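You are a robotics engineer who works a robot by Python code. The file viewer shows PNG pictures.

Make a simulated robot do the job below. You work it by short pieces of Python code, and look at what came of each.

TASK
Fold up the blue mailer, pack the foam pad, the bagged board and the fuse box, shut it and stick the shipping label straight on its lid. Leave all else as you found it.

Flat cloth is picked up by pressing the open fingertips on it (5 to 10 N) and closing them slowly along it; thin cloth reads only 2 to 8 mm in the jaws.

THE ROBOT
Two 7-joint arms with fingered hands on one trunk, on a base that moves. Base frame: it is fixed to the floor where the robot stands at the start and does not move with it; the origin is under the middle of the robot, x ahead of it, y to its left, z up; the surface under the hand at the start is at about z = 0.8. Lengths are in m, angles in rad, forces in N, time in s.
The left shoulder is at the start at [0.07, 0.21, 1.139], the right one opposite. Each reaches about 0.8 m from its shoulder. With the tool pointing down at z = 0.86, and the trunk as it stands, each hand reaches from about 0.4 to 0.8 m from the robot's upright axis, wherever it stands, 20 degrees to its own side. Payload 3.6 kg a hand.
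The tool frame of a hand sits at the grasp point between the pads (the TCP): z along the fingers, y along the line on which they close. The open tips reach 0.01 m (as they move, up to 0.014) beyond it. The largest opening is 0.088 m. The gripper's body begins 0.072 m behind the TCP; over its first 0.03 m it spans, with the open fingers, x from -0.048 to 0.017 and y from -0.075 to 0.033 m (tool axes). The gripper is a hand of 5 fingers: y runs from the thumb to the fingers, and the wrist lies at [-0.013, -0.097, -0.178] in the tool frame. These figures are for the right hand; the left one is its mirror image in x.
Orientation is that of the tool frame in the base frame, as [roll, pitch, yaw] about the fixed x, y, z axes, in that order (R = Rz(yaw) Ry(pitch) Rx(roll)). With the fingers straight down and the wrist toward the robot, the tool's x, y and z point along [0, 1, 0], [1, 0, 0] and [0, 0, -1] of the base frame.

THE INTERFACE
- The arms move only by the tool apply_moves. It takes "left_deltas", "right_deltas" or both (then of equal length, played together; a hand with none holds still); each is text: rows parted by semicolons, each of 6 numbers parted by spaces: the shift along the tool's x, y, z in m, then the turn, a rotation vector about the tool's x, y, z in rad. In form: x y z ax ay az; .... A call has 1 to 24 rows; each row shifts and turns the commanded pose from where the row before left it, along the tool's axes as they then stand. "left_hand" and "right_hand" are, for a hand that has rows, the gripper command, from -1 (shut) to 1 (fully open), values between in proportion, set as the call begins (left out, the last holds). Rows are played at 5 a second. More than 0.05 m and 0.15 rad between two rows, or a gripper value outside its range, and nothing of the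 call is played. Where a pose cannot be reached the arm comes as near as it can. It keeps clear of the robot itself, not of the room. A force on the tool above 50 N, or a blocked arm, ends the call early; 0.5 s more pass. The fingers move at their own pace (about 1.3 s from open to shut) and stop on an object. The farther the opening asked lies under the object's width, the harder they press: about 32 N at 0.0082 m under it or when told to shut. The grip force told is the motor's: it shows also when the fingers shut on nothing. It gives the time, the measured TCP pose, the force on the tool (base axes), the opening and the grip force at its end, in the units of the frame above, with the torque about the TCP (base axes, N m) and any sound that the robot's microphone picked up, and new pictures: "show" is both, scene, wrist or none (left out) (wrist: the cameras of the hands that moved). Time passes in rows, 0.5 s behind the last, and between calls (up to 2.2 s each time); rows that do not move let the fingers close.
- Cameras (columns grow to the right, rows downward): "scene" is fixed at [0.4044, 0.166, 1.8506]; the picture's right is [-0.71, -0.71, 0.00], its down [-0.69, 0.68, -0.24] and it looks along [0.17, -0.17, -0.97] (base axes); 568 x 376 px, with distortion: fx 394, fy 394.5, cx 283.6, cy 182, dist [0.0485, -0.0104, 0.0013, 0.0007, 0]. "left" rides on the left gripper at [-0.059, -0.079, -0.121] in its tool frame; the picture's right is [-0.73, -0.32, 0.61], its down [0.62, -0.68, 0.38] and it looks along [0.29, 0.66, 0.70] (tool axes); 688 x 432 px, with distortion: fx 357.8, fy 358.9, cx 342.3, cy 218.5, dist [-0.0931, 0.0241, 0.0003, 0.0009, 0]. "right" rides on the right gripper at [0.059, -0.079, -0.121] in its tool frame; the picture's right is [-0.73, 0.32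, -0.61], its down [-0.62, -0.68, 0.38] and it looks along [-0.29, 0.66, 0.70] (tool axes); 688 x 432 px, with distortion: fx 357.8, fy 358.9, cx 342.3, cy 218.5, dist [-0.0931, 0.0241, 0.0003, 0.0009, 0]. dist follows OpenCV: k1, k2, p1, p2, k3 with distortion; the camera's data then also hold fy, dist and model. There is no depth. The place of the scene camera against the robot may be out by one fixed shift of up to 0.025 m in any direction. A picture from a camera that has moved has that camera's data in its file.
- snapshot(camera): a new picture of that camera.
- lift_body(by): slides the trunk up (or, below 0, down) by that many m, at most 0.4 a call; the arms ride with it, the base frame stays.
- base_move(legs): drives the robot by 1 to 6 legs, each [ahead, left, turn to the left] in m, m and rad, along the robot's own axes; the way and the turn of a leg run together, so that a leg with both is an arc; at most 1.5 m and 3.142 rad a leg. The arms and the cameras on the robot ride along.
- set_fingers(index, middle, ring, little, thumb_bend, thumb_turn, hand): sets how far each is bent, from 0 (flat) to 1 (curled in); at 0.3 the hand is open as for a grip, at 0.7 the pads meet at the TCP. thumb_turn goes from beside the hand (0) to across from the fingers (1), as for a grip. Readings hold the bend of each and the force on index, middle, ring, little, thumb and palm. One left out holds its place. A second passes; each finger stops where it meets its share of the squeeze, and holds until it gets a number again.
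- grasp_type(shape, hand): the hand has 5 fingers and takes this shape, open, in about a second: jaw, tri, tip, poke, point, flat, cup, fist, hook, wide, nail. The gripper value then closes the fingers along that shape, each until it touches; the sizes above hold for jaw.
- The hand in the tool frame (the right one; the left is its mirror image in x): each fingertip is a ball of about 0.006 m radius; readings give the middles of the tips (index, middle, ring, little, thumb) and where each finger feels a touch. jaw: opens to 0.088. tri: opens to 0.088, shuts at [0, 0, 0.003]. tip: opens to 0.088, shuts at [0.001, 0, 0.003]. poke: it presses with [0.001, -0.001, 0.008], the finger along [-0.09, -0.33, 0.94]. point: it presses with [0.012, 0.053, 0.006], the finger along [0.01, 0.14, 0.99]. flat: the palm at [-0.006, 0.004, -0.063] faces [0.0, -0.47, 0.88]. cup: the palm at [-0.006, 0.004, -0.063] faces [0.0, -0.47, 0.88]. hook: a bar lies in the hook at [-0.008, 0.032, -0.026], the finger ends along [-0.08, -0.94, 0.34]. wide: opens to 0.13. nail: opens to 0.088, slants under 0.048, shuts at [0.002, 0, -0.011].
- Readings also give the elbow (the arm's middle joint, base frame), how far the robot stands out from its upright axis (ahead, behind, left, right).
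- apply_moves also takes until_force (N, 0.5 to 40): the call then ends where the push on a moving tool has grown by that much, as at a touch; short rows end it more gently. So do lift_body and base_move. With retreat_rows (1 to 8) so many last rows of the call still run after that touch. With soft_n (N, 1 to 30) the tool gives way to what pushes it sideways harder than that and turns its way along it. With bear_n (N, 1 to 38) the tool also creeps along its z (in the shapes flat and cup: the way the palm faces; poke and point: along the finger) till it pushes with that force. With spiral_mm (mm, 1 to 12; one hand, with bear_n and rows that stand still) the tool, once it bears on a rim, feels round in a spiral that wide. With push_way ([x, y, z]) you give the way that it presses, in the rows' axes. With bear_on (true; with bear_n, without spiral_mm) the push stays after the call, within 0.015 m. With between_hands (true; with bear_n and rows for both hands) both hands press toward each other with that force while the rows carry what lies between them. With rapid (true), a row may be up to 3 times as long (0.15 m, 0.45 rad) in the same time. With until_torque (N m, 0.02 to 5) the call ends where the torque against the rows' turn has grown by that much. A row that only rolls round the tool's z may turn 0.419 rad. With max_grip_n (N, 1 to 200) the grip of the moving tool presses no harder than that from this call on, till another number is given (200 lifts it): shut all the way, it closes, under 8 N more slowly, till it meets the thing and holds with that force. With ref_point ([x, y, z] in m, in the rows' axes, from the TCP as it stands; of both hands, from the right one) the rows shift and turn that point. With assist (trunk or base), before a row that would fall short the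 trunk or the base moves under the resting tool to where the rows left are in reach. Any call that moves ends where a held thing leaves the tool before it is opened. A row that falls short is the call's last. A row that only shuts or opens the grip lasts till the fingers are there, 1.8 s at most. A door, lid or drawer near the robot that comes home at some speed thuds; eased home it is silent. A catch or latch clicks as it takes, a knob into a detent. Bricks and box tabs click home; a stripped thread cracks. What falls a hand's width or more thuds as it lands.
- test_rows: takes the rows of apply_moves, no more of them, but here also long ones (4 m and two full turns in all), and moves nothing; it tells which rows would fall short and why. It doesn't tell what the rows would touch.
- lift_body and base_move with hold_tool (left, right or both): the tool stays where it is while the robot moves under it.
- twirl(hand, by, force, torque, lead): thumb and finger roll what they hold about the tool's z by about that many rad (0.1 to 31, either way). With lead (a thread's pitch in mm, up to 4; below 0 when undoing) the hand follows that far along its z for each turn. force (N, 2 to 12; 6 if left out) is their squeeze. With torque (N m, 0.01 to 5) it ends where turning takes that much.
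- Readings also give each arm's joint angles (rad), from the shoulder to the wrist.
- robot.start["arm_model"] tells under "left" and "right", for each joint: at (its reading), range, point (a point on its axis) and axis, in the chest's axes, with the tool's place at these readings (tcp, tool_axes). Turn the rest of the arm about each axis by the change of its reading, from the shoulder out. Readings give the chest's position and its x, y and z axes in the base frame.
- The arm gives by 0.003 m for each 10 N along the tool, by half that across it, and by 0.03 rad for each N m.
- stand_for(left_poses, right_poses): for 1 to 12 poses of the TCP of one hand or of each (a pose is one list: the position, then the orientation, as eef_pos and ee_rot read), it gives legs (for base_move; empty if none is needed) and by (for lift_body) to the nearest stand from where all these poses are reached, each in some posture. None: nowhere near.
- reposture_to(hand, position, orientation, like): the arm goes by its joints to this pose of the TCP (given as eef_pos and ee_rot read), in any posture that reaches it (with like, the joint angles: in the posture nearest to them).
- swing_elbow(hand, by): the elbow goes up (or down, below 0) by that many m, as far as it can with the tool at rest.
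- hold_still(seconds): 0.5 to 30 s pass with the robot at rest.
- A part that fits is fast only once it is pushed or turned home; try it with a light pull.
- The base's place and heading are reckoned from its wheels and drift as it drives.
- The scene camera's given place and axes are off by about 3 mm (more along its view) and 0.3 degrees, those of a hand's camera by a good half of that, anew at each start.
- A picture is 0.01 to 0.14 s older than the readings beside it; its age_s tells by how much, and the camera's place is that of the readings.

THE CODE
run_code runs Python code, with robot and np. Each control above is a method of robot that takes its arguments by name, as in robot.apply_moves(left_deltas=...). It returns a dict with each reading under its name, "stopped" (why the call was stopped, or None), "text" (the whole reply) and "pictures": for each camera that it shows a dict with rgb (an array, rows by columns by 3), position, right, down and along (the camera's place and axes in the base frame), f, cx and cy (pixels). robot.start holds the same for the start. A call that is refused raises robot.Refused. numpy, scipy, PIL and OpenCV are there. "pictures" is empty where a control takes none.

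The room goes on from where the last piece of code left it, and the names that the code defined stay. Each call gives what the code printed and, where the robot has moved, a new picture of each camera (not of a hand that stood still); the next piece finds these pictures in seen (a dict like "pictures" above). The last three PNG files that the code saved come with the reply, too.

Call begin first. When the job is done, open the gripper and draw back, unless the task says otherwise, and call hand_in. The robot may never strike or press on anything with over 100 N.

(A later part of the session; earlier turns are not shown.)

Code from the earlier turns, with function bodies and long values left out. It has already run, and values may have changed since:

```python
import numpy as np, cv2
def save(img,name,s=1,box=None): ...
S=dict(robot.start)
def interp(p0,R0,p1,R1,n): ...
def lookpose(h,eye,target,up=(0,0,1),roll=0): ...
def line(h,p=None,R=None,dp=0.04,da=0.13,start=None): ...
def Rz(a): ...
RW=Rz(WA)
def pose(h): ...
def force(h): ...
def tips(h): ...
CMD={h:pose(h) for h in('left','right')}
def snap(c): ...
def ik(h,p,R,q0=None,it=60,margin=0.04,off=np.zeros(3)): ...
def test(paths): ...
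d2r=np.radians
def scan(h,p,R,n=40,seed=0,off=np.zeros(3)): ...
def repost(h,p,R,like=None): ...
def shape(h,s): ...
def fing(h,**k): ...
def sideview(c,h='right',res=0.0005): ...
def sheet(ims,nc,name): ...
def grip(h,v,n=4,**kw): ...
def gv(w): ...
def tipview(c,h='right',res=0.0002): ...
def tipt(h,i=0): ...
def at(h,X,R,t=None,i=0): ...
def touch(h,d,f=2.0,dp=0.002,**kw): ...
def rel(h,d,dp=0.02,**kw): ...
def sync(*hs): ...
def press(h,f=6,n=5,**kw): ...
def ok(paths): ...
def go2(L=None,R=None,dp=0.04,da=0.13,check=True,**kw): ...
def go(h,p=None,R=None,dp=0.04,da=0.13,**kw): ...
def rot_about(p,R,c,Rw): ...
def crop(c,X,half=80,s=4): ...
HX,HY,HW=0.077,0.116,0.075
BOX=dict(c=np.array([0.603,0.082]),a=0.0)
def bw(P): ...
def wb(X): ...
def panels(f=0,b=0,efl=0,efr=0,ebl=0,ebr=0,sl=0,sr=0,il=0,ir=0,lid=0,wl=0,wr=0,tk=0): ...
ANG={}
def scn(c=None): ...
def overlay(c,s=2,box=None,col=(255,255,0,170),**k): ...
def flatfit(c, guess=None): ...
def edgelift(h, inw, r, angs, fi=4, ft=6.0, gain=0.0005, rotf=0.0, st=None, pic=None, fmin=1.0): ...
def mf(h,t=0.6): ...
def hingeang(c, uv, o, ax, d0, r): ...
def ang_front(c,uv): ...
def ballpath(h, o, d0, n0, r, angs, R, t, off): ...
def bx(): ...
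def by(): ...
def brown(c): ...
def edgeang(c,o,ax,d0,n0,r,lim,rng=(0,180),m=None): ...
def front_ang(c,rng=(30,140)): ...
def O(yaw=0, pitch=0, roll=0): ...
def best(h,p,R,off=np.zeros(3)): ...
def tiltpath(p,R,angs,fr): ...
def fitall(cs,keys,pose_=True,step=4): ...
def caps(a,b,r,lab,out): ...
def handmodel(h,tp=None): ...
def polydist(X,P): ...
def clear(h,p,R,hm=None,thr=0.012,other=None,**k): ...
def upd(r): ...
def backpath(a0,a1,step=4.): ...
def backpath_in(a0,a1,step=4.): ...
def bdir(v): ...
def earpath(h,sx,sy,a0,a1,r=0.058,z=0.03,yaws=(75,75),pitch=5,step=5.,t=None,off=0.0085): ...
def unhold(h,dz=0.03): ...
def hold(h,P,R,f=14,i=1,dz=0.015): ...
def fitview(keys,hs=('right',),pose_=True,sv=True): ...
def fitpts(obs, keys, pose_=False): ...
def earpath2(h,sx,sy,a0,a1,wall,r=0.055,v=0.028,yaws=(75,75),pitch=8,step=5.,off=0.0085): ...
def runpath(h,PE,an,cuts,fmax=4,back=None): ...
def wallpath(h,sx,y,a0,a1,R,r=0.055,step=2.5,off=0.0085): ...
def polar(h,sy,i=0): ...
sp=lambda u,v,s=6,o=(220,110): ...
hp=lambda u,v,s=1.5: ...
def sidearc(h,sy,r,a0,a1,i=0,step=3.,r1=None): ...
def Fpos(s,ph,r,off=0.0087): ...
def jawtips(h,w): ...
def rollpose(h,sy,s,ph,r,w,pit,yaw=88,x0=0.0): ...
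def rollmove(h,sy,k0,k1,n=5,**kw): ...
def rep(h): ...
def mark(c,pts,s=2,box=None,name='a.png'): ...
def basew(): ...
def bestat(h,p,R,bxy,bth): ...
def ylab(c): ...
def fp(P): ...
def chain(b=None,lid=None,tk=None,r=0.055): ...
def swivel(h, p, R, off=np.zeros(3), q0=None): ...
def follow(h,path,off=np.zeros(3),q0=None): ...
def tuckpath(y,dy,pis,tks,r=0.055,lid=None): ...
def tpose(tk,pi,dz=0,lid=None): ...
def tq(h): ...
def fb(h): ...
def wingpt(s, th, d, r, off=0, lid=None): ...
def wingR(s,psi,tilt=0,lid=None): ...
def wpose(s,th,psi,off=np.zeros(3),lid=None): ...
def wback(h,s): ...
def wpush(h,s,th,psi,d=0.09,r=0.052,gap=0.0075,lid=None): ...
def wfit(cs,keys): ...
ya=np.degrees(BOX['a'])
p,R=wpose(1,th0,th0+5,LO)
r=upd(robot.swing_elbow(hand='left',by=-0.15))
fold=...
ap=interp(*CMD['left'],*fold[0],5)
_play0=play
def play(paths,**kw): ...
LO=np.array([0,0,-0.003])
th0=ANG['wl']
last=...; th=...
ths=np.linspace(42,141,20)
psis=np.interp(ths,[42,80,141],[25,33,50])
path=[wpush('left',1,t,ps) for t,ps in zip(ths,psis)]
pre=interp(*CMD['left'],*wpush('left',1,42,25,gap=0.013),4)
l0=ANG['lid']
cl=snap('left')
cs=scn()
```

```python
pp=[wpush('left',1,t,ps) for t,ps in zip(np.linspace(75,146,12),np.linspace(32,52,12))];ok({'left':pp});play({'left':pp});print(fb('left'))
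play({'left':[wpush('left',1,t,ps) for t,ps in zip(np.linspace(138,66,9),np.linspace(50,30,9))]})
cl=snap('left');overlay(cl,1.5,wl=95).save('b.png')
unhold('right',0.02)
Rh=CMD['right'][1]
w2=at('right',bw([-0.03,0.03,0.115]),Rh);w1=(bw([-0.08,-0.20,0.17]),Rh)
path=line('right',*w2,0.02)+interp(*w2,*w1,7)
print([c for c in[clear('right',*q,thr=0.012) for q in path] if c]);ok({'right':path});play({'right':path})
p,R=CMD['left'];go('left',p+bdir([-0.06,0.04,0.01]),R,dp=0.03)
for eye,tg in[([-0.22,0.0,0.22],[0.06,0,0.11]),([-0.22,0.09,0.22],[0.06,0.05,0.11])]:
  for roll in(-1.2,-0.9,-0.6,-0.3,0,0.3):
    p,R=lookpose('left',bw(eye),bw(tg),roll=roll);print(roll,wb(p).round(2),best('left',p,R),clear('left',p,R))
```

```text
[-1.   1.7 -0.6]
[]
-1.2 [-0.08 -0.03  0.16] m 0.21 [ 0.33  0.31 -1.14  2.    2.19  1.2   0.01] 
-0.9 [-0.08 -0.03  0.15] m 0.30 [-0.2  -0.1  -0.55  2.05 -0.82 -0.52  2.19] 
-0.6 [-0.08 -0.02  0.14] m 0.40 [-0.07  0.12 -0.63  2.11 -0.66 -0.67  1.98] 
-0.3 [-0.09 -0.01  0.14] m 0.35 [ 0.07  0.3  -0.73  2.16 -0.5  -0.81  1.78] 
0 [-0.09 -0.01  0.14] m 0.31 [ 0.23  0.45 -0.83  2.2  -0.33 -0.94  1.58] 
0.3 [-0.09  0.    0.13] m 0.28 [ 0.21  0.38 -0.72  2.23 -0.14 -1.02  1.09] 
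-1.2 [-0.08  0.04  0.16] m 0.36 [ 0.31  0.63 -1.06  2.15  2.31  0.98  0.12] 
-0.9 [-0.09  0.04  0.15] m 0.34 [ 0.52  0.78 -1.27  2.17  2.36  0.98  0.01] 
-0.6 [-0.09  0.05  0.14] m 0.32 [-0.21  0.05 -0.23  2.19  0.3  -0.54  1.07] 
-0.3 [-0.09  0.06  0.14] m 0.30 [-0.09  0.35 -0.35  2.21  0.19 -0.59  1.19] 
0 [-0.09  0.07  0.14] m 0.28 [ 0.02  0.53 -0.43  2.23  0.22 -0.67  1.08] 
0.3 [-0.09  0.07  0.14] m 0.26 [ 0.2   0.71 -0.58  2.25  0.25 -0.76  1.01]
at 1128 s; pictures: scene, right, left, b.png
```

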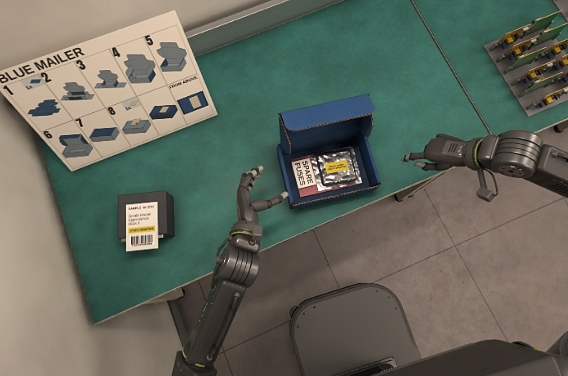

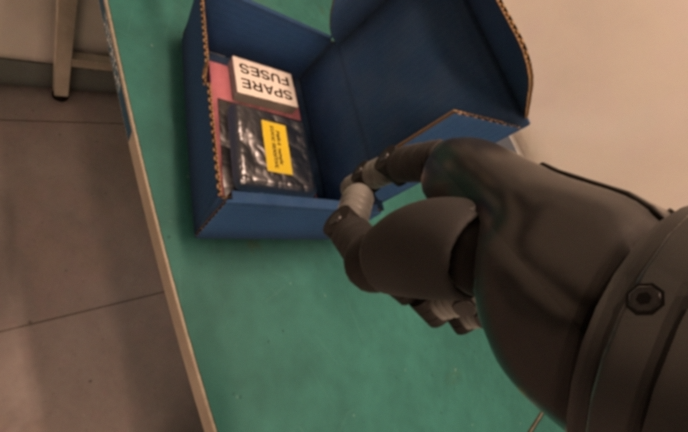

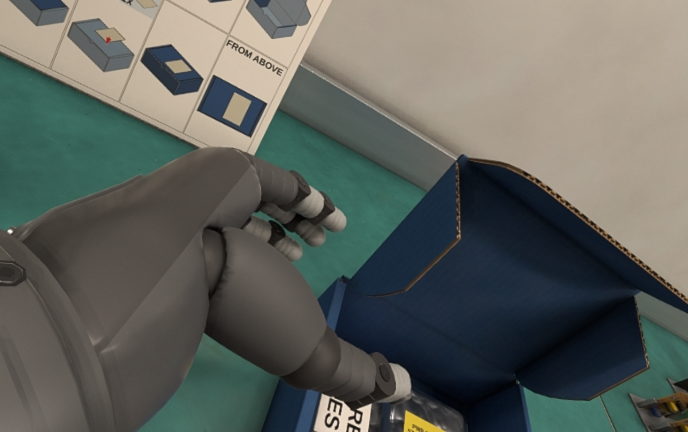

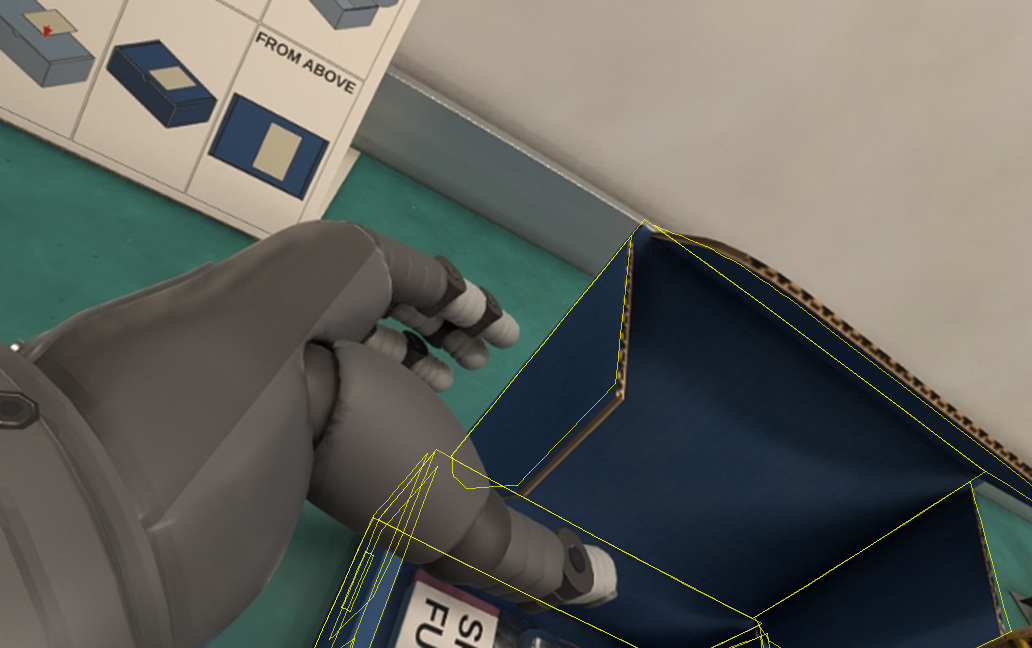

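```python
ANG['wl']=97;ANG['wr']=95
cl=snap('left');cr=snap('right');cs=scn();print(fitall([cl,cr,cs],['lid','tk'],True));ya=np.degrees(BOX['a'])
shape('right','jaw');grip('right',gv(0.004),n=7);shape('left','point')
def u_(a): return np.array([np.cos(d2r(a)),0,np.sin(d2r(a))])
def hinge(b): return np.array([HX,0,0])+HW*u_(b)
TR=np.array(S['right_fingertips']);hmR=handmodel('right')
def lidpose(a1,d,y,R,gap=0.0,b=88,T=None):
    T=TR if T is None else T
    n=bdir(u_(a1-90));X=T@R.T;i=(X@n).argmin()
    return bw(hinge(b)+d*u_(a1)+[0,y,0])+n*(0.0075+gap)-X[i],R
a0=ANG['b']+ANG['lid'];print(a0)
A1=np.linspace(a0,140,13);Ds=np.interp(A1,[a0,100,140],[0.137,0.12,0.068]);Bs=np.interp(A1,[a0,100],[85.5,88])
for yaw,pi,ro in[(70,10,0),(75,15,-8),(80,20,-10),(85,25,-10)]:
    R=O(ya+yaw,pi,ro);path=[lidpose(a,d,-0.01,R,b=b) for a,d,b in zip(A1,Ds,Bs)]
    print(yaw,pi,ro,(Rz(-BOX['a'])@R[:,2]).round(2),best('right',*path[0]),best('right',*path[-1]))
    print('    ',[clear('right',*path[i],other=False,b=Bs[i],lid=A1[i]-Bs[i]) for i in(0,4,8,12)])
for pi in(45,55,65):
    R=O(ya-10,pi);p,_=at('left',bw([-0.09,0.04,0.066]),R);print(pi,best('left',p,R),clear('left',p,R,other=False,b=88,lid=52))
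```

```text
(array([0.5359, 0.0787]), np.float64(-10.72), {'lid': -4.4, 'tk': 74.7})
81.13608904214894
70 10 0 [ 0.06  0.16 -0.98] m 0.46 [ 1.51  0.26 -1.45  0.81  2.   -0.95 -0.78] m 0.80 [ 1.45  0.49 -1.68  1.35  1.87 -0.62 -0.5 ]
     ['tuck/thumb1 -8, lid/thumb2 -8', 'lid/thumb1 -9, tuck/thumb1 -8', 'lid/thumb1 -5, tuck/thumb0 6', 'lid/thumb2 -1']
75 15 -8 [ 0.2   0.21 -0.96] m 0.61 [ 1.48  0.4  -1.47  1.01  2.01 -0.81 -0.88] m 0.78 [ 1.49  0.53 -1.79  1.44  1.89 -0.42 -0.61]
     ['tuck/thumb1 -8, lid/thumb2 -8', 'tuck/thumb1 -7, lid/thumb1 -7', 'lid/thumb1 -7, tuck/thumb0 1', 'lid/thumb1 -2']
80 20 -10 [ 0.23  0.3  -0.93] m 0.60 [ 1.42  0.41 -1.39  0.99  2.11 -0.81 -1.08] m 0.85 [ 1.37  0.57 -1.64  1.43  2.01 -0.45 -0.89]
     ['tuck/thumb1 -8, lid/thumb1 -7', 'tuck/thumb0 -11, lid/thumb1 -9', 'lid/thumb1 -7, tuck/thumb0 2', 'lid/thumb1 -3']
85 25 -10 [ 0.21  0.4  -0.89] m 0.50 [ 1.36  0.37 -1.29  0.88  2.21 -0.91 -1.28] m 0.74 [ 1.22  0.57 -1.43  1.36  2.12 -0.58 -1.15]
     ['lid/thumb1 -8, tuck/thumb1 -8', 'tuck/thumb0 -14, lid/thumb0 -12', 'lid/thumb1 -6, tuck/thumb0 5', 'lid/thumb1 -3']
45 m 0.47 [-0.31  0.23 -0.48  2.05 -0.84 -0.37  0.9 ] front/index2 3
55 m 0.61 [-0.24  0.32 -0.58  1.9  -1.66 -0.41  1.79] front/index2 3
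65 m 0.72 [-0.17  0.34 -0.66  1.72 -2.13 -0.6   2.28] front/index2 3
at 1135 s; pictures: scene, right, left
```

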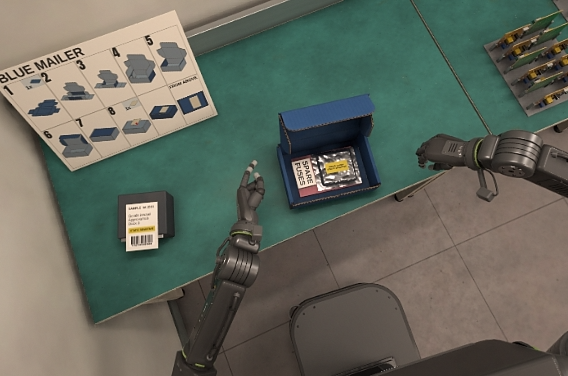

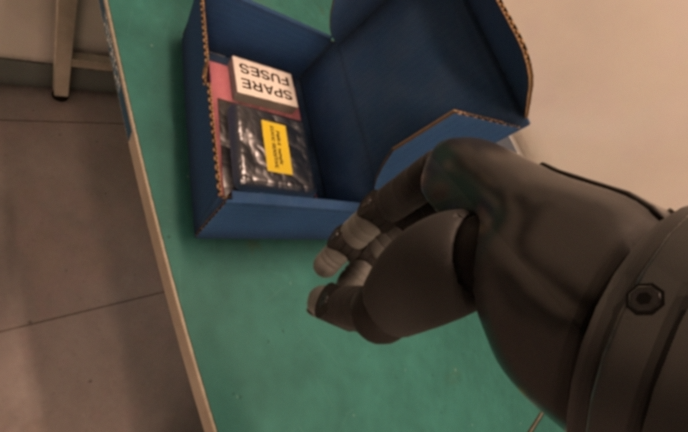

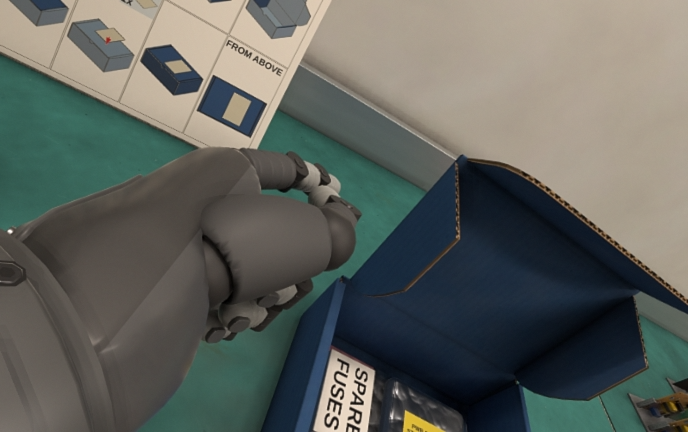

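```python
upd(robot.hold_still(seconds=1));print(S['left_fingertips'],S['left_bend'],S['right_fingertips'])
TR=np.array(S['right_fingertips']);hmR=handmodel('right')
for yaw,pi,ro in[(70,10,15),(80,10,10),(80,25,12),(90,25,5),(90,35,10),(90,45,10),(80,35,20),(100,35,0)]:
    R=O(ya+yaw,pi,ro);path=[lidpose(a,d,-0.03,R,b=b) for a,d,b in zip(A1,Ds,Bs)]
    print(yaw,pi,ro,(Rz(-BOX['a'])@R[:,2]).round(2),best('right',*path[0]),best('right',*path[-1]))
    print('    ',[clear('right',*path[i],other=False,b=Bs[i],lid=A1[i]-Bs[i]) for i in(0,4,8,12)])
```

```text
[[-0.012, 0.0518, -0.0002], [0.0085, -0.0062, -0.0481], [0.0216, -0.0078, -0.0519], [0.0314, -0.0076, -0.0564], [-0.0158, 0.0259, -0.0219]] [0.3, 1.0, 1.0, 1.0, 0.99, 0.87] [[0.0054, 0.0076, 0.004], [-0.0092, 0.0083, 0.0032], [-0.0236, 0.0093, 0.0], [-0.0364, 0.01, -0.0094], [0.0003, -0.0086, 0.0021]]
70 10 15 [-0.19  0.25 -0.95] FAIL 0.009 [ 1.44  0.09 -1.03  0.37  1.84 -1.34 -0.93] m 0.49 [ 1.33  0.45 -1.48  1.09  2.12 -0.93 -0.74]
     ['lid/thumb1 -8, tuck/thumb1 -7', 'lid/thumb1 -6, tuck/thumb1 -1', 'lid/thumb1 -1', 'lid/thumb2 -1']
80 10 10 [-0.14  0.2  -0.97] FAIL 0.017 [ 1.54  0.17 -1.56  0.45  2.37 -1.28 -1.13] m 0.39 [ 1.34  0.44 -1.47  1.03  2.16 -1.03 -0.96]
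     ['lid/thumb1 -7, tuck/thumb1 -6', 'lid/thumb1 -3, tuck/thumb1 2', 'lid/thumb2 0', 'lid/thumb2 -1']
80 25 12 [-0.13  0.44 -0.89] FAIL 0.018 [ 1.51  0.03 -2.43  0.07  0.39  1.37  1.7 ] m 0.40 [ 1.2   0.45 -1.3   1.    2.31 -1.01 -1.17]
     ['lid/thumb1 -6, tuck/thumb1 -6', 'lid/thumb1 -4, tuck/thumb0 -2', 'lid/thumb1 -2', 'lid/thumb2 -1']
90 25 5 [-0.09  0.42 -0.9 ] FAIL 0.022 [ 1.51  0.13 -1.74  0.27  2.82 -1.37 -1.53] m 0.33 [ 1.22  0.42 -1.31  0.96  2.31 -1.08 -1.32]
     ['tuck/thumb1 -3, lid/thumb1 -3', 'lid/thumb1 -1, tuck/thumb0 0', 'lid/thumb1 0', 'lid/thumb2 -1']
90 35 10 [-0.17  0.56 -0.81] FAIL 0.038 [ 1.49  0.19 -1.89  0.35 -0.    1.37  1.55] m 0.23 [ 1.43  0.33 -2.01  0.74  0.11  1.18  1.39]
     ['tuck/index1 -2, lid/index1 -2', 'lid/thumb1 -0, tuck/thumb0 6', 'lid/thumb1 -2', 'lid/thumb2 -1']
90 45 10 [-0.17  0.7  -0.7 ] FAIL 0.043 [ 1.41  0.23 -1.72  0.38 -0.    1.37  1.48] m 0.11 [ 1.26  0.32 -1.66  0.61 -0.07  1.3   1.37]
     ['lid/thumb0 -3, tuck/thumb0 -3, wingr/thumb0 8', 'lid/thumb1 -1, tuck/index0 6, wingr/thumb0 10', 'lid/thumb1 -4', 'lid/thumb1 -2']
80 35 20 [-0.24  0.59 -0.77] FAIL 0.036 [ 1.46  0.18 -1.85  0.32 -0.    1.37  1.69] m 0.23 [ 1.43  0.32 -2.05  0.72  0.19  1.18  1.49]
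     ['tuck/thumb0 -3, lid/thumb0 -3', 'lid/thumb1 -3, tuck/thumb0 6, wingr/thumb0 12', 'lid/thumb1 -2', 'lid/thumb2 -1']
100 35 0 [-0.1   0.56 -0.82] FAIL 0.040 [ 1.5   0.2  -1.9   0.38 -0.    1.37  1.4 ] m 0.22 [ 1.42  0.35 -1.92  0.76 -0.01  1.19  1.28]
     ['tuck/index1 -3, lid/index1 -3', 'lid/index2 1, tuck/index0 3', 'lid/thumb1 1', 'lid/thumb2 -1']
at 1136 s; pictures: scene, left
```

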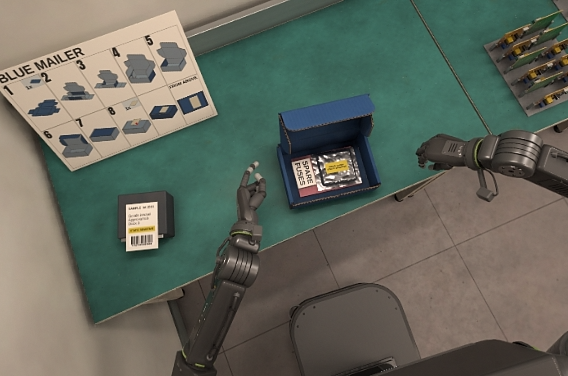

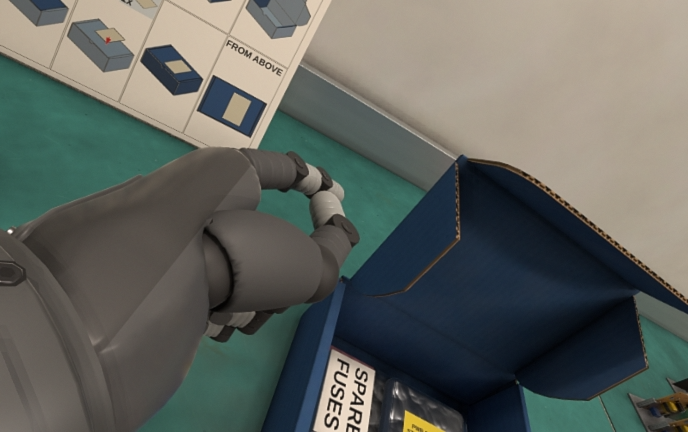

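```python
RL=O(ya-12,52);RR=O(ya+72,10,2)
pL,_=at('left',bw([-0.094,0.04,0.064]),RL)
wl=(pL+bdir([-0.04,0.03,0.02]),RL)
pathL=line('left',*wl,0.03)+interp(*wl,pL,RL,4)
print([c for c in[clear('left',*q) for q in pathL] if c],test({'left':pathL}))
pR,_=lidpose(a0,0.137,-0.02,RR,gap=0.016,b=85.5)
w1=(bw([-0.02,-0.18,0.29]),O(ya+65,10));w2=(pR+[0,0,0.07]+bdir([-0.02,-0.02,0]),RR)
pathR=line('right',*w1,0.035)+interp(*w1,*w2,6)+interp(*w2,pR+[0,0,0.03],RR,3)+interp(pR+[0,0,0.03],RR,pR,RR,3)
print([c for c in[clear('right',*q) for q in pathR] if c],test({'right':pathR}))
```

```text
['front/index2 8'] every row is in reach
['tuck/thumb1 9, lid/thumb1 9', 'tuck/thumb1 3, lid/thumb1 3', 'tuck/thumb1 2, lid/thumb1 2'] every row is in reach
at 1136 s; pictures: scene
```

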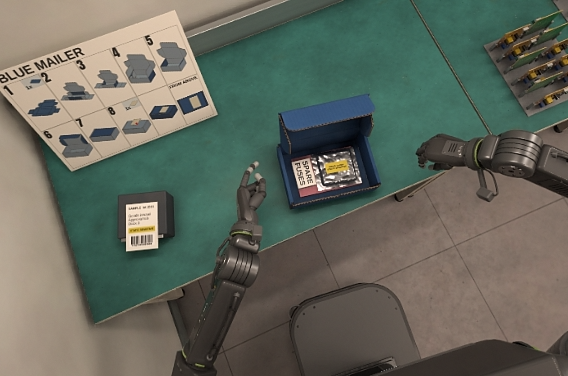

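```python
play({'left':pathL});play({'right':pathR})
print(fb('left'),fb('right'),S['left_joint angles'],S['right_joint angles'],wb(tips('left')[0]),RW.T@np.array(S['left_elbow']))
cl=snap('left');cr=snap('right');overlay(cl,2).save('a.png');overlay(cr,1.5).save('b.png')
```

```text
[-1.   0.1 -0.5] [0.9 0.4 0.2] [-0.276, 0.328, -0.543, 1.957, -1.456, -0.34, 1.588] [1.41, 0.15, -1.014, 0.553, 1.693, -1.204, -0.946] [-0.0932  0.0412  0.0641] [0.0284 0.4394 0.8926]
at 1144 s; pictures: scene, right, left, a.png, b.png
```

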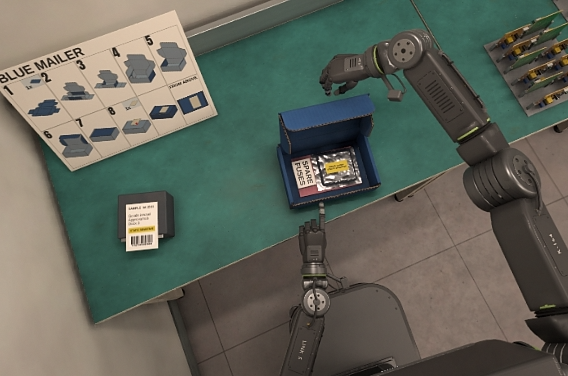

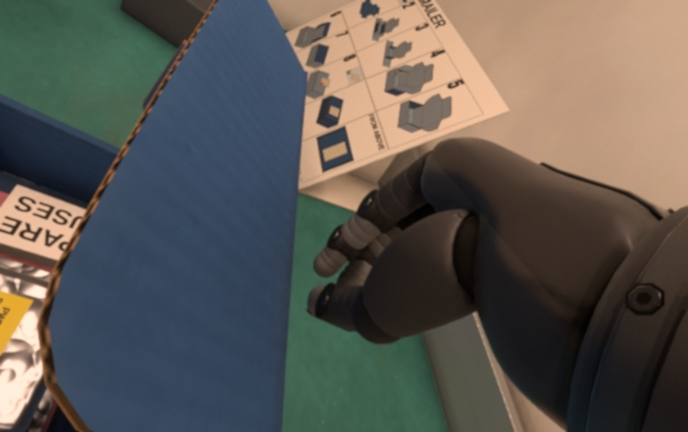

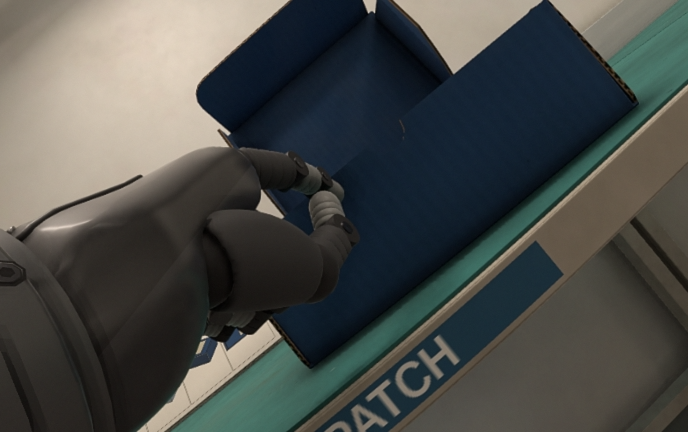

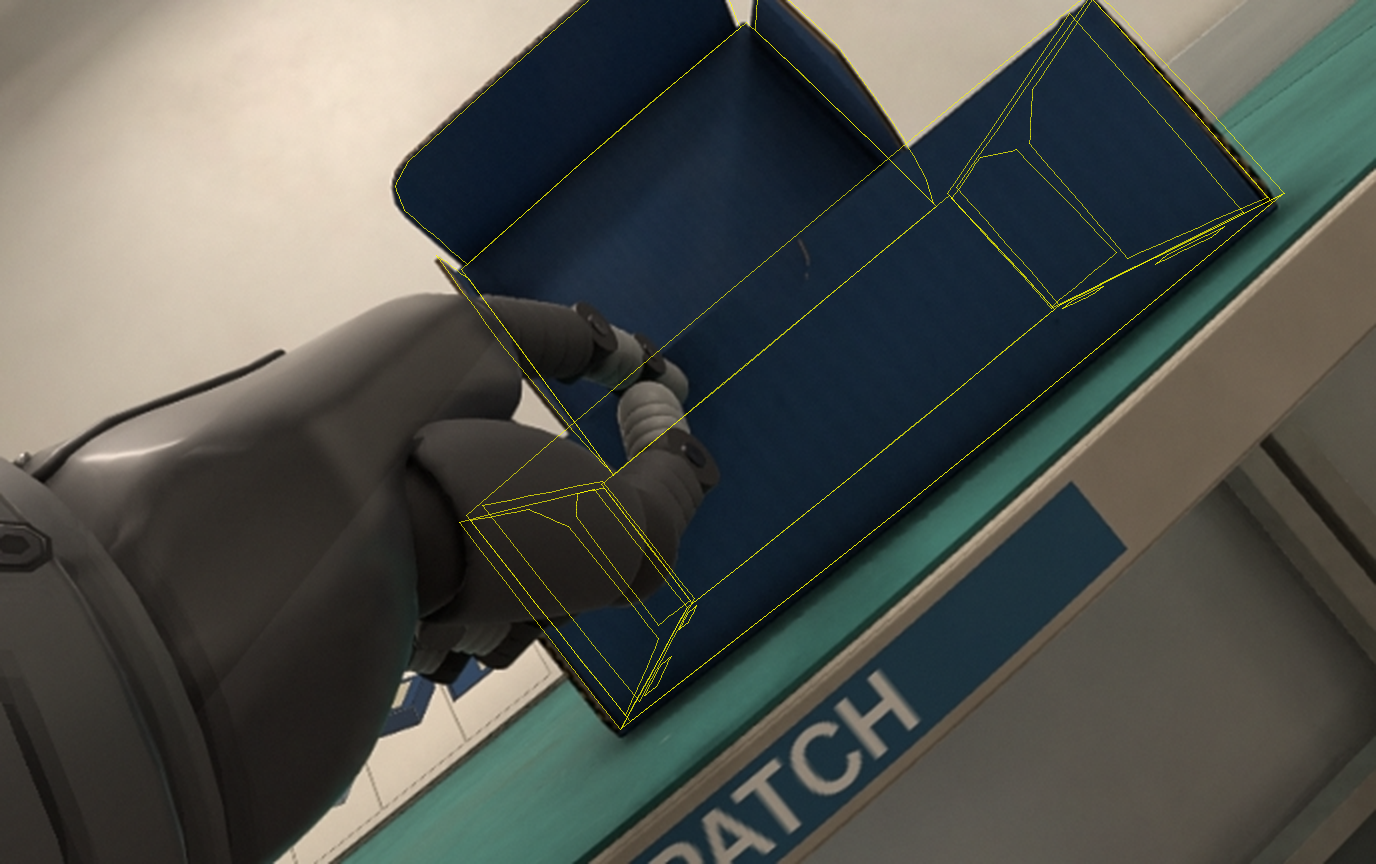

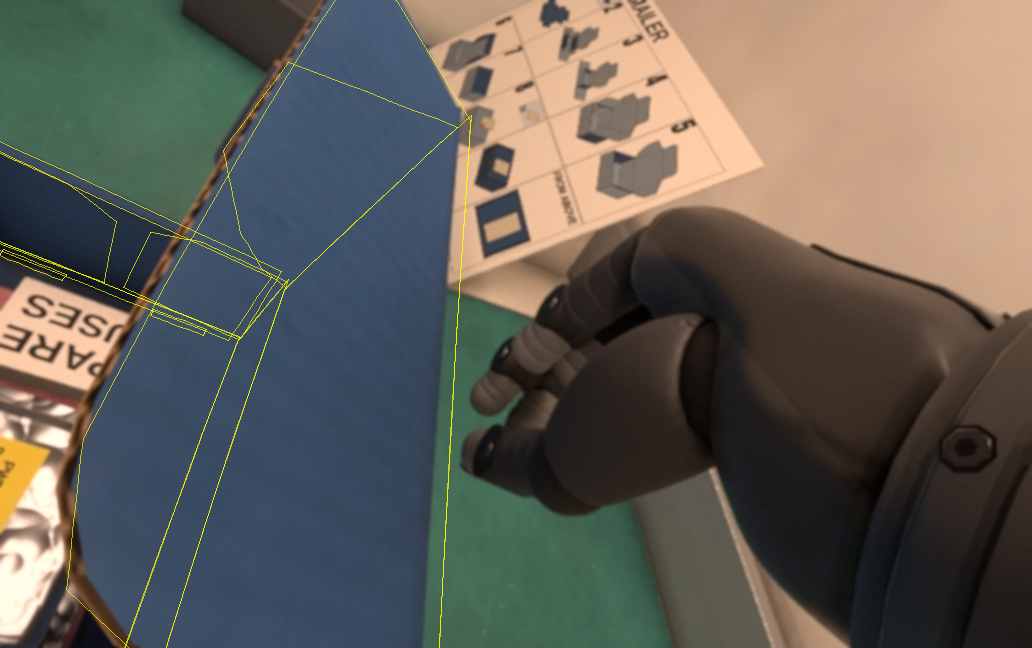

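```python
rel('left',bdir([0.005,0,0]))
def lidstep(a_from,a_to,n=5,y=-0.02):
    A=np.linspace(a_from,a_to,n+1)[1:]
    pp=[lidpose(a,np.interp(a,[a0,100,140,180],[0.137,0.12,0.068,0.068]),y,RR,gap=np.interp(a,[a0,110,140],[0.009,0.006,0]),b=np.interp(a,[a0,100],[85.5,88])) for a in A]
    ok({'right':pp});play({'right':pp});print(a_to,'R',fb('right'),S['right_finger forces'],'L',fb('left'),S['left_finger forces'][0])
last=a0
for a in(92,104,116):
    lidstep(last,a);last=a
    if np.linalg.norm(force('right'))>8: break
cl=snap('left');cr=snap('right');cs=scn();ANG['b']=88;ANG['lid']=last-88
print(fitall([cl,cr,cs],['lid'],True));overlay(cl,1.5).save('a.png');overlay(cr,1.5).save('b.png');overlay(cs,5,(245,70,410,220)).save('c.png')
```

```text
92 R [0.8 0.2 0.2] [0.0, 0.0, 0.0, 0.1, 0.5, 0.0] L [-0.4 -0.1 -0.5] 0.0
104 R [1.  0.4 0.4] [0.0, 0.0, 0.0, 0.1, 0.9, 0.1] L [ 0.4 -0.1 -0.5] 0.0
116 R [ 1.9 -0.1  2.7] [0.2, 0.0, 0.0, 0.0, 2.2, 0.1] L [-0.7 -0.1 -0.4] 0.1
(array([0.5358, 0.0799]), np.float64(-10.68), {'lid': 22.8})
at 1150 s; pictures: scene, right, left, a.png, b.png, c.png
```

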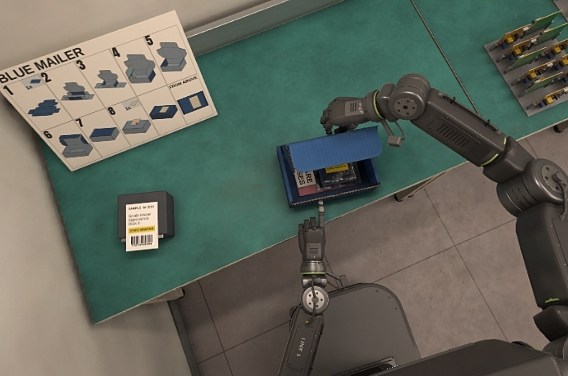

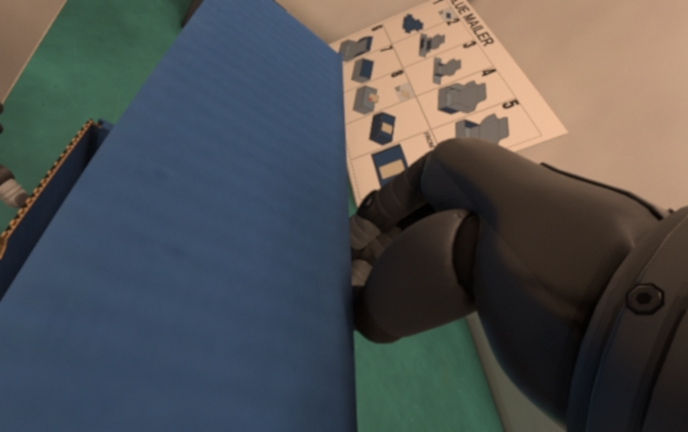

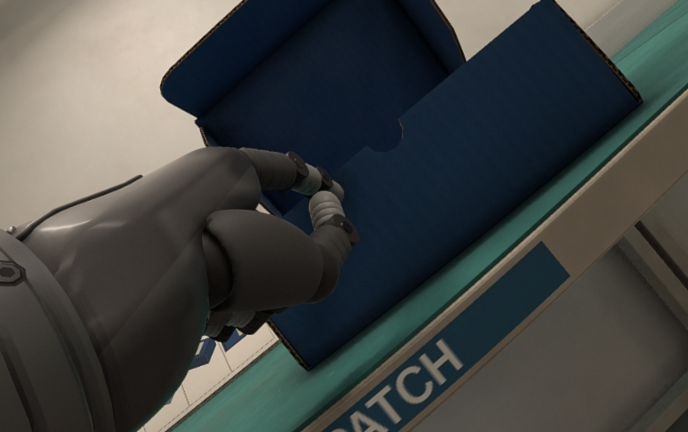

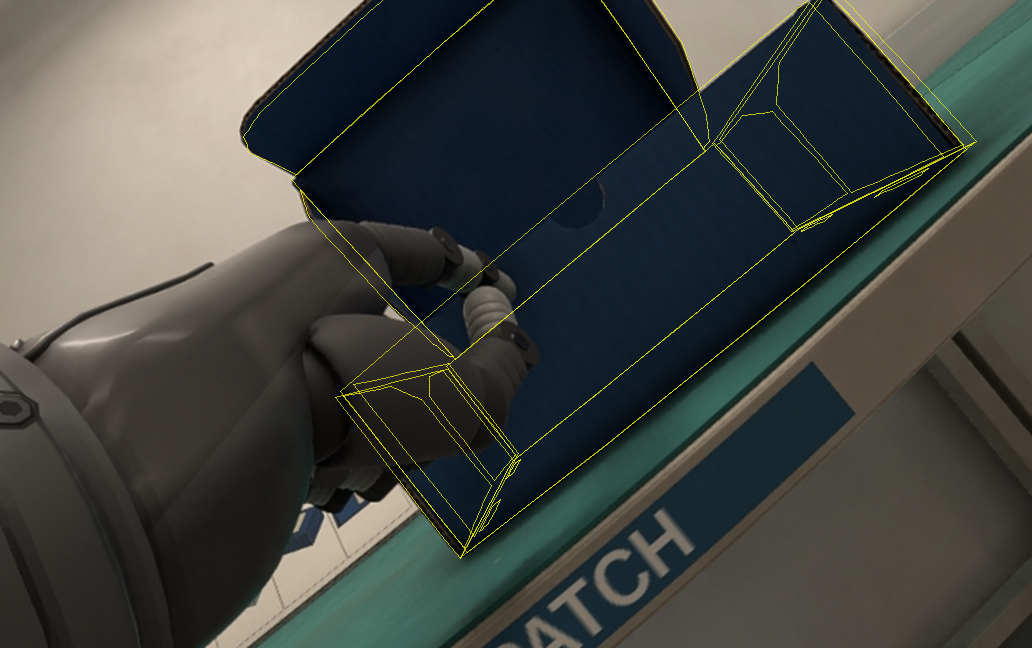

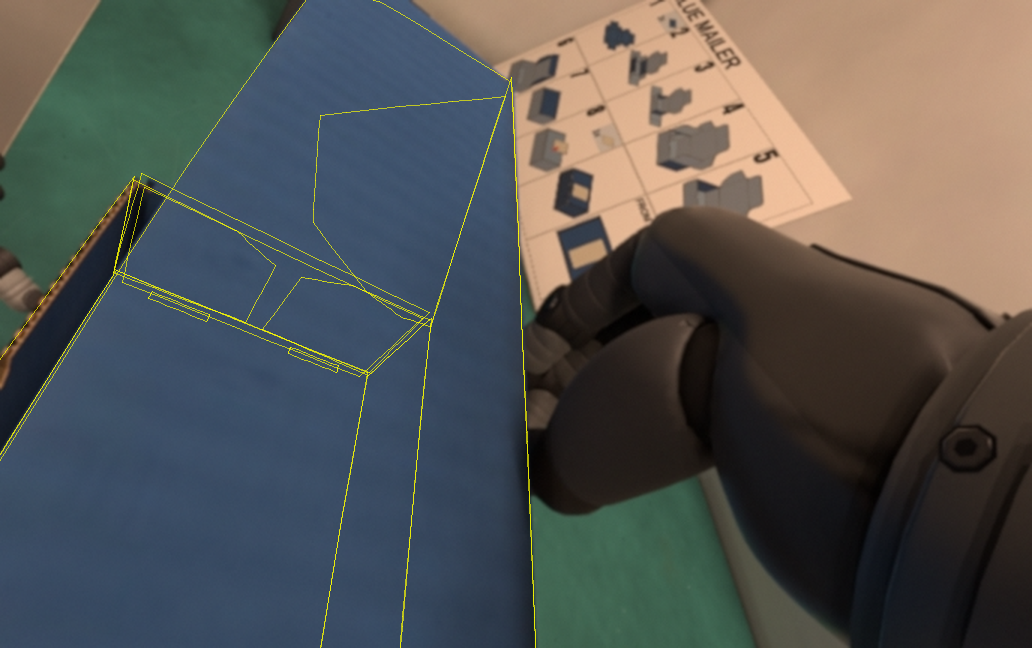

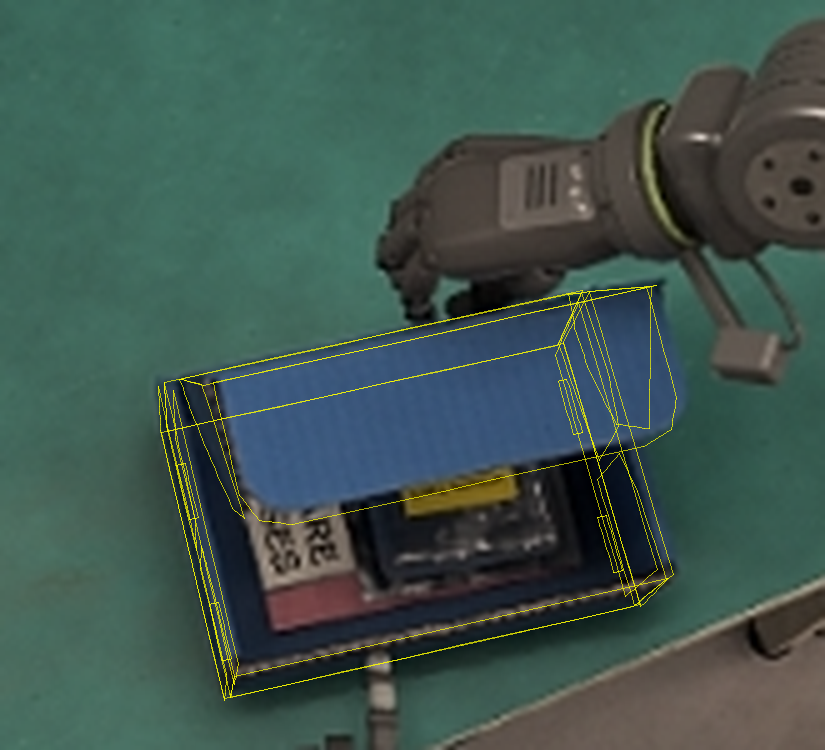

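```python
for a in(124,132,140):
    lidstep(last,a,4);last=a
    if np.linalg.norm(force('right'))>9: break
cl=snap('left');cr=snap('right');cs=scn();ANG['lid']=last-90
print(fitall([cl,cr,cs],['lid'],True));overlay(cl,1.5).save('a.png');overlay(cr,1.5).save('b.png');save(cs['rgb'],'c.png',5,(245,90,410,230))
```

```text
124 R [ 2.  -0.3  2.9] [0.0, 0.1, 0.0, 0.0, 3.1, 0.0] L [-0.3 -0.5 -0.4] 0.1
132 R [1.5 0.2 4. ] [0.0, 0.1, 0.1, 0.1, 3.5, 0.0] L [-0.5 -0.7  0.5] 0.0
140 R [ 1.5 -0.7  4.3] [0.0, 0.1, 0.0, 0.1, 3.7, 0.0] L [ 0.2  0.5 -0.7] 0.0
(array([0.5328, 0.0793]), np.float64(-9.74), {'lid': 47.1})
at 1154 s; pictures: scene, right, a.png, b.png, c.png
```

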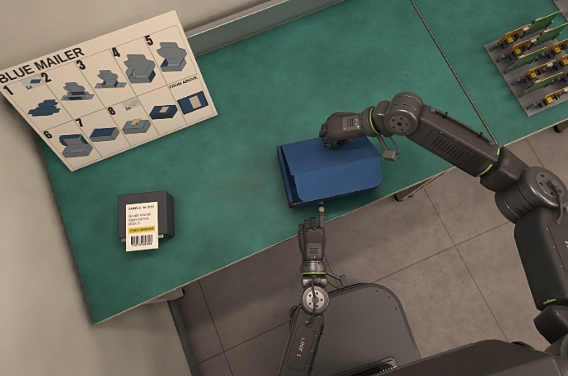

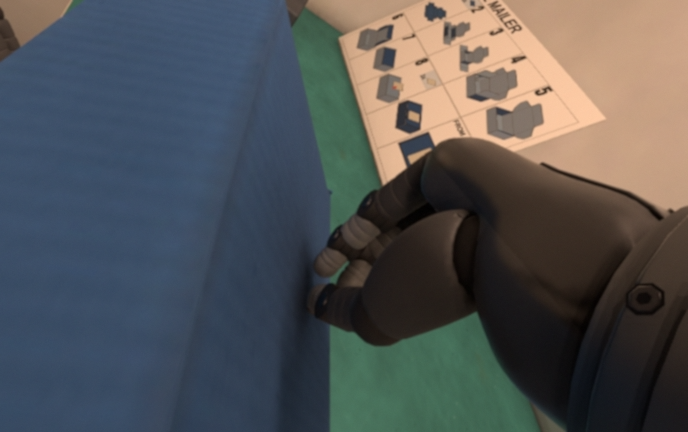

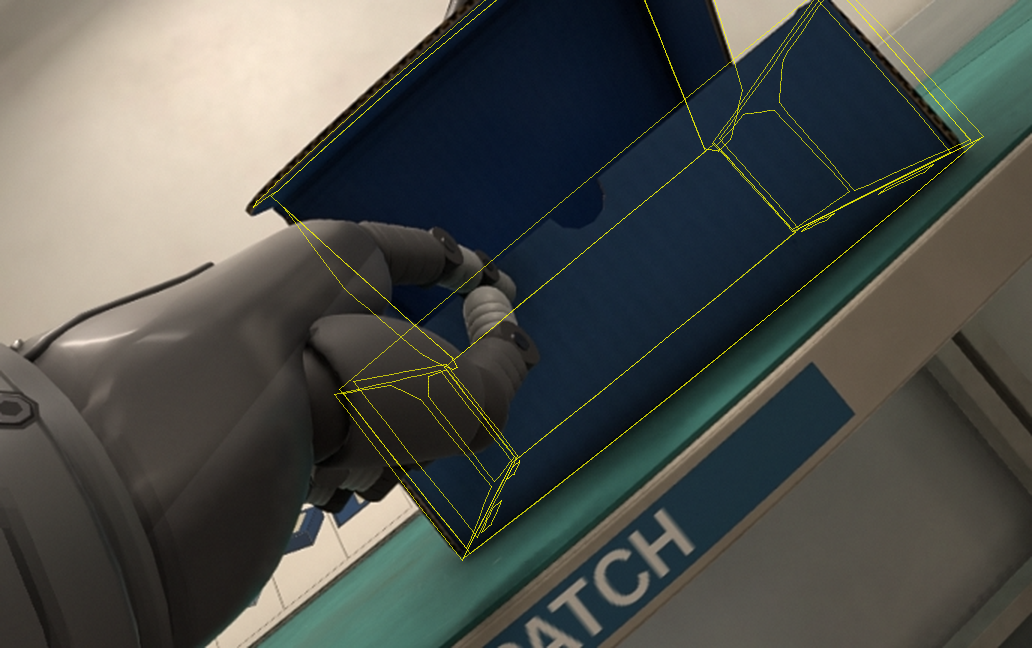

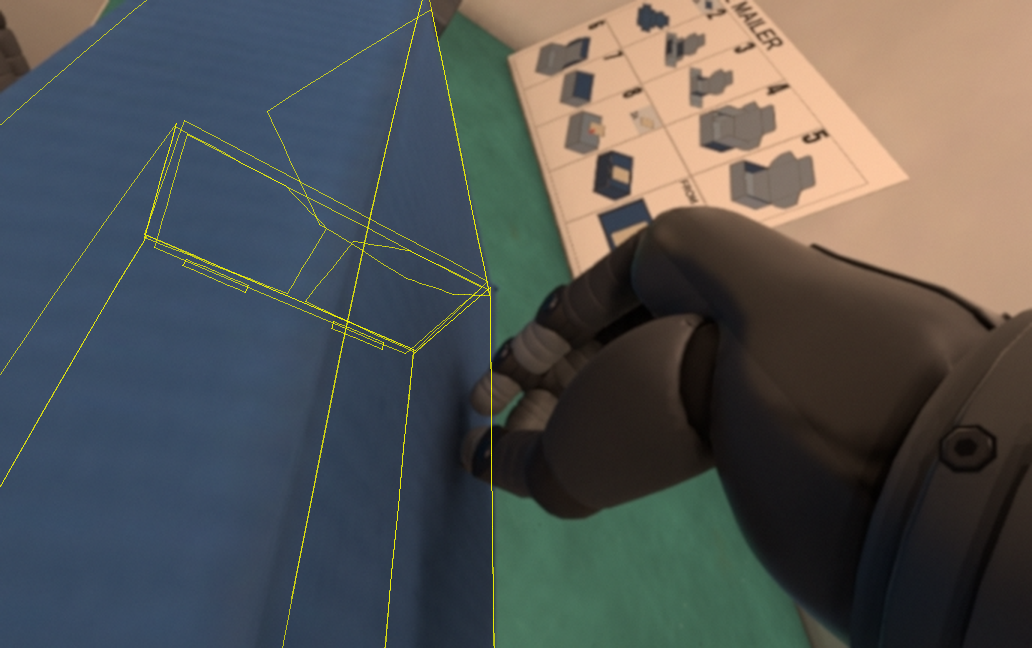

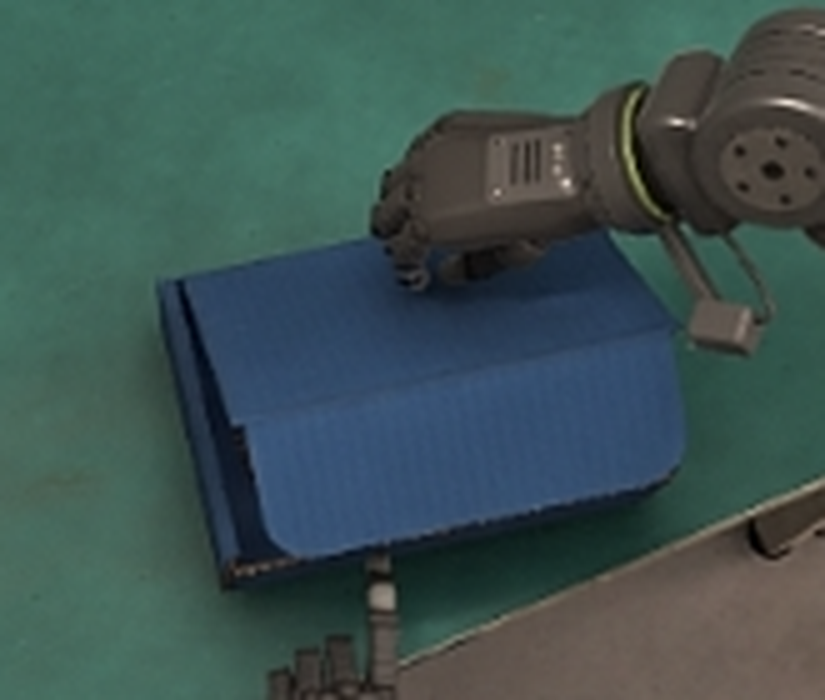

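```python
BOX['c']=np.array([0.5358,0.0795]);BOX['a']=d2r(-10.7);ya=-10.7
def tkpt(a1,th,r,off,y=0,b=88): return hinge(b)+0.15*u_(a1)+r*u_(a1+th)+off*u_(a1+th-90)+[0,y,0]
RL=O(ya-12,45)
def tkpose(a1,th,r=0.04,gap=0): return at('left',bw(tkpt(a1,th,r,0.0075+gap,0.005)),RL)
p1=CMD['left'][0]+bdir([-0.045,0,0.0]);p2,_=at('left',bw([-0.135,0.01,0.145]),RL);p3,_=tkpose(147,75,gap=0.012)
pathL=line('left',p1,RL,0.02)+interp(p1,RL,p2,RL,4)
print([c for c in[clear('left',*q,lid=47) for q in pathL] if c]);ok({'left':pathL});play({'left':pathL})
lidstep(last,151,5);last=151
print([clear('left',*tkpose(a,t),lid=a-88,tk=t) for a,t in[(147,75),(147,108),(158,104)]])
go('left',p3,RL,dp=0.015)
cl=snap('left');cr=snap('right');cs=scn();ANG['lid']=58
print(fitall([cl,cr,cs],['lid','tk'],False));overlay(cl,2).save('a.png');overlay(cr,1.5).save('b.png');overlay(cs,5,(245,90,410,230)).save('c.png')
```

```text
[]
151 R [0.9 1.8 3.4] [0.0, 0.0, 0.0, 0.1, 3.4, 0.1] L [-0.1 -0.9  0.6] 0.0
['tuck/index2 0', 'tuck/index2 0', 'tuck/index2 0, front/index2 12']
ERR left [ 0.0026  0.0005 -0.0035] 0.0043297656066445
(array([0.5358, 0.0795]), np.float64(-10.7), {'lid': 61.0, 'tk': 67.6})
at 1158 s; pictures: scene, right, left, a.png, b.png, c.png
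```

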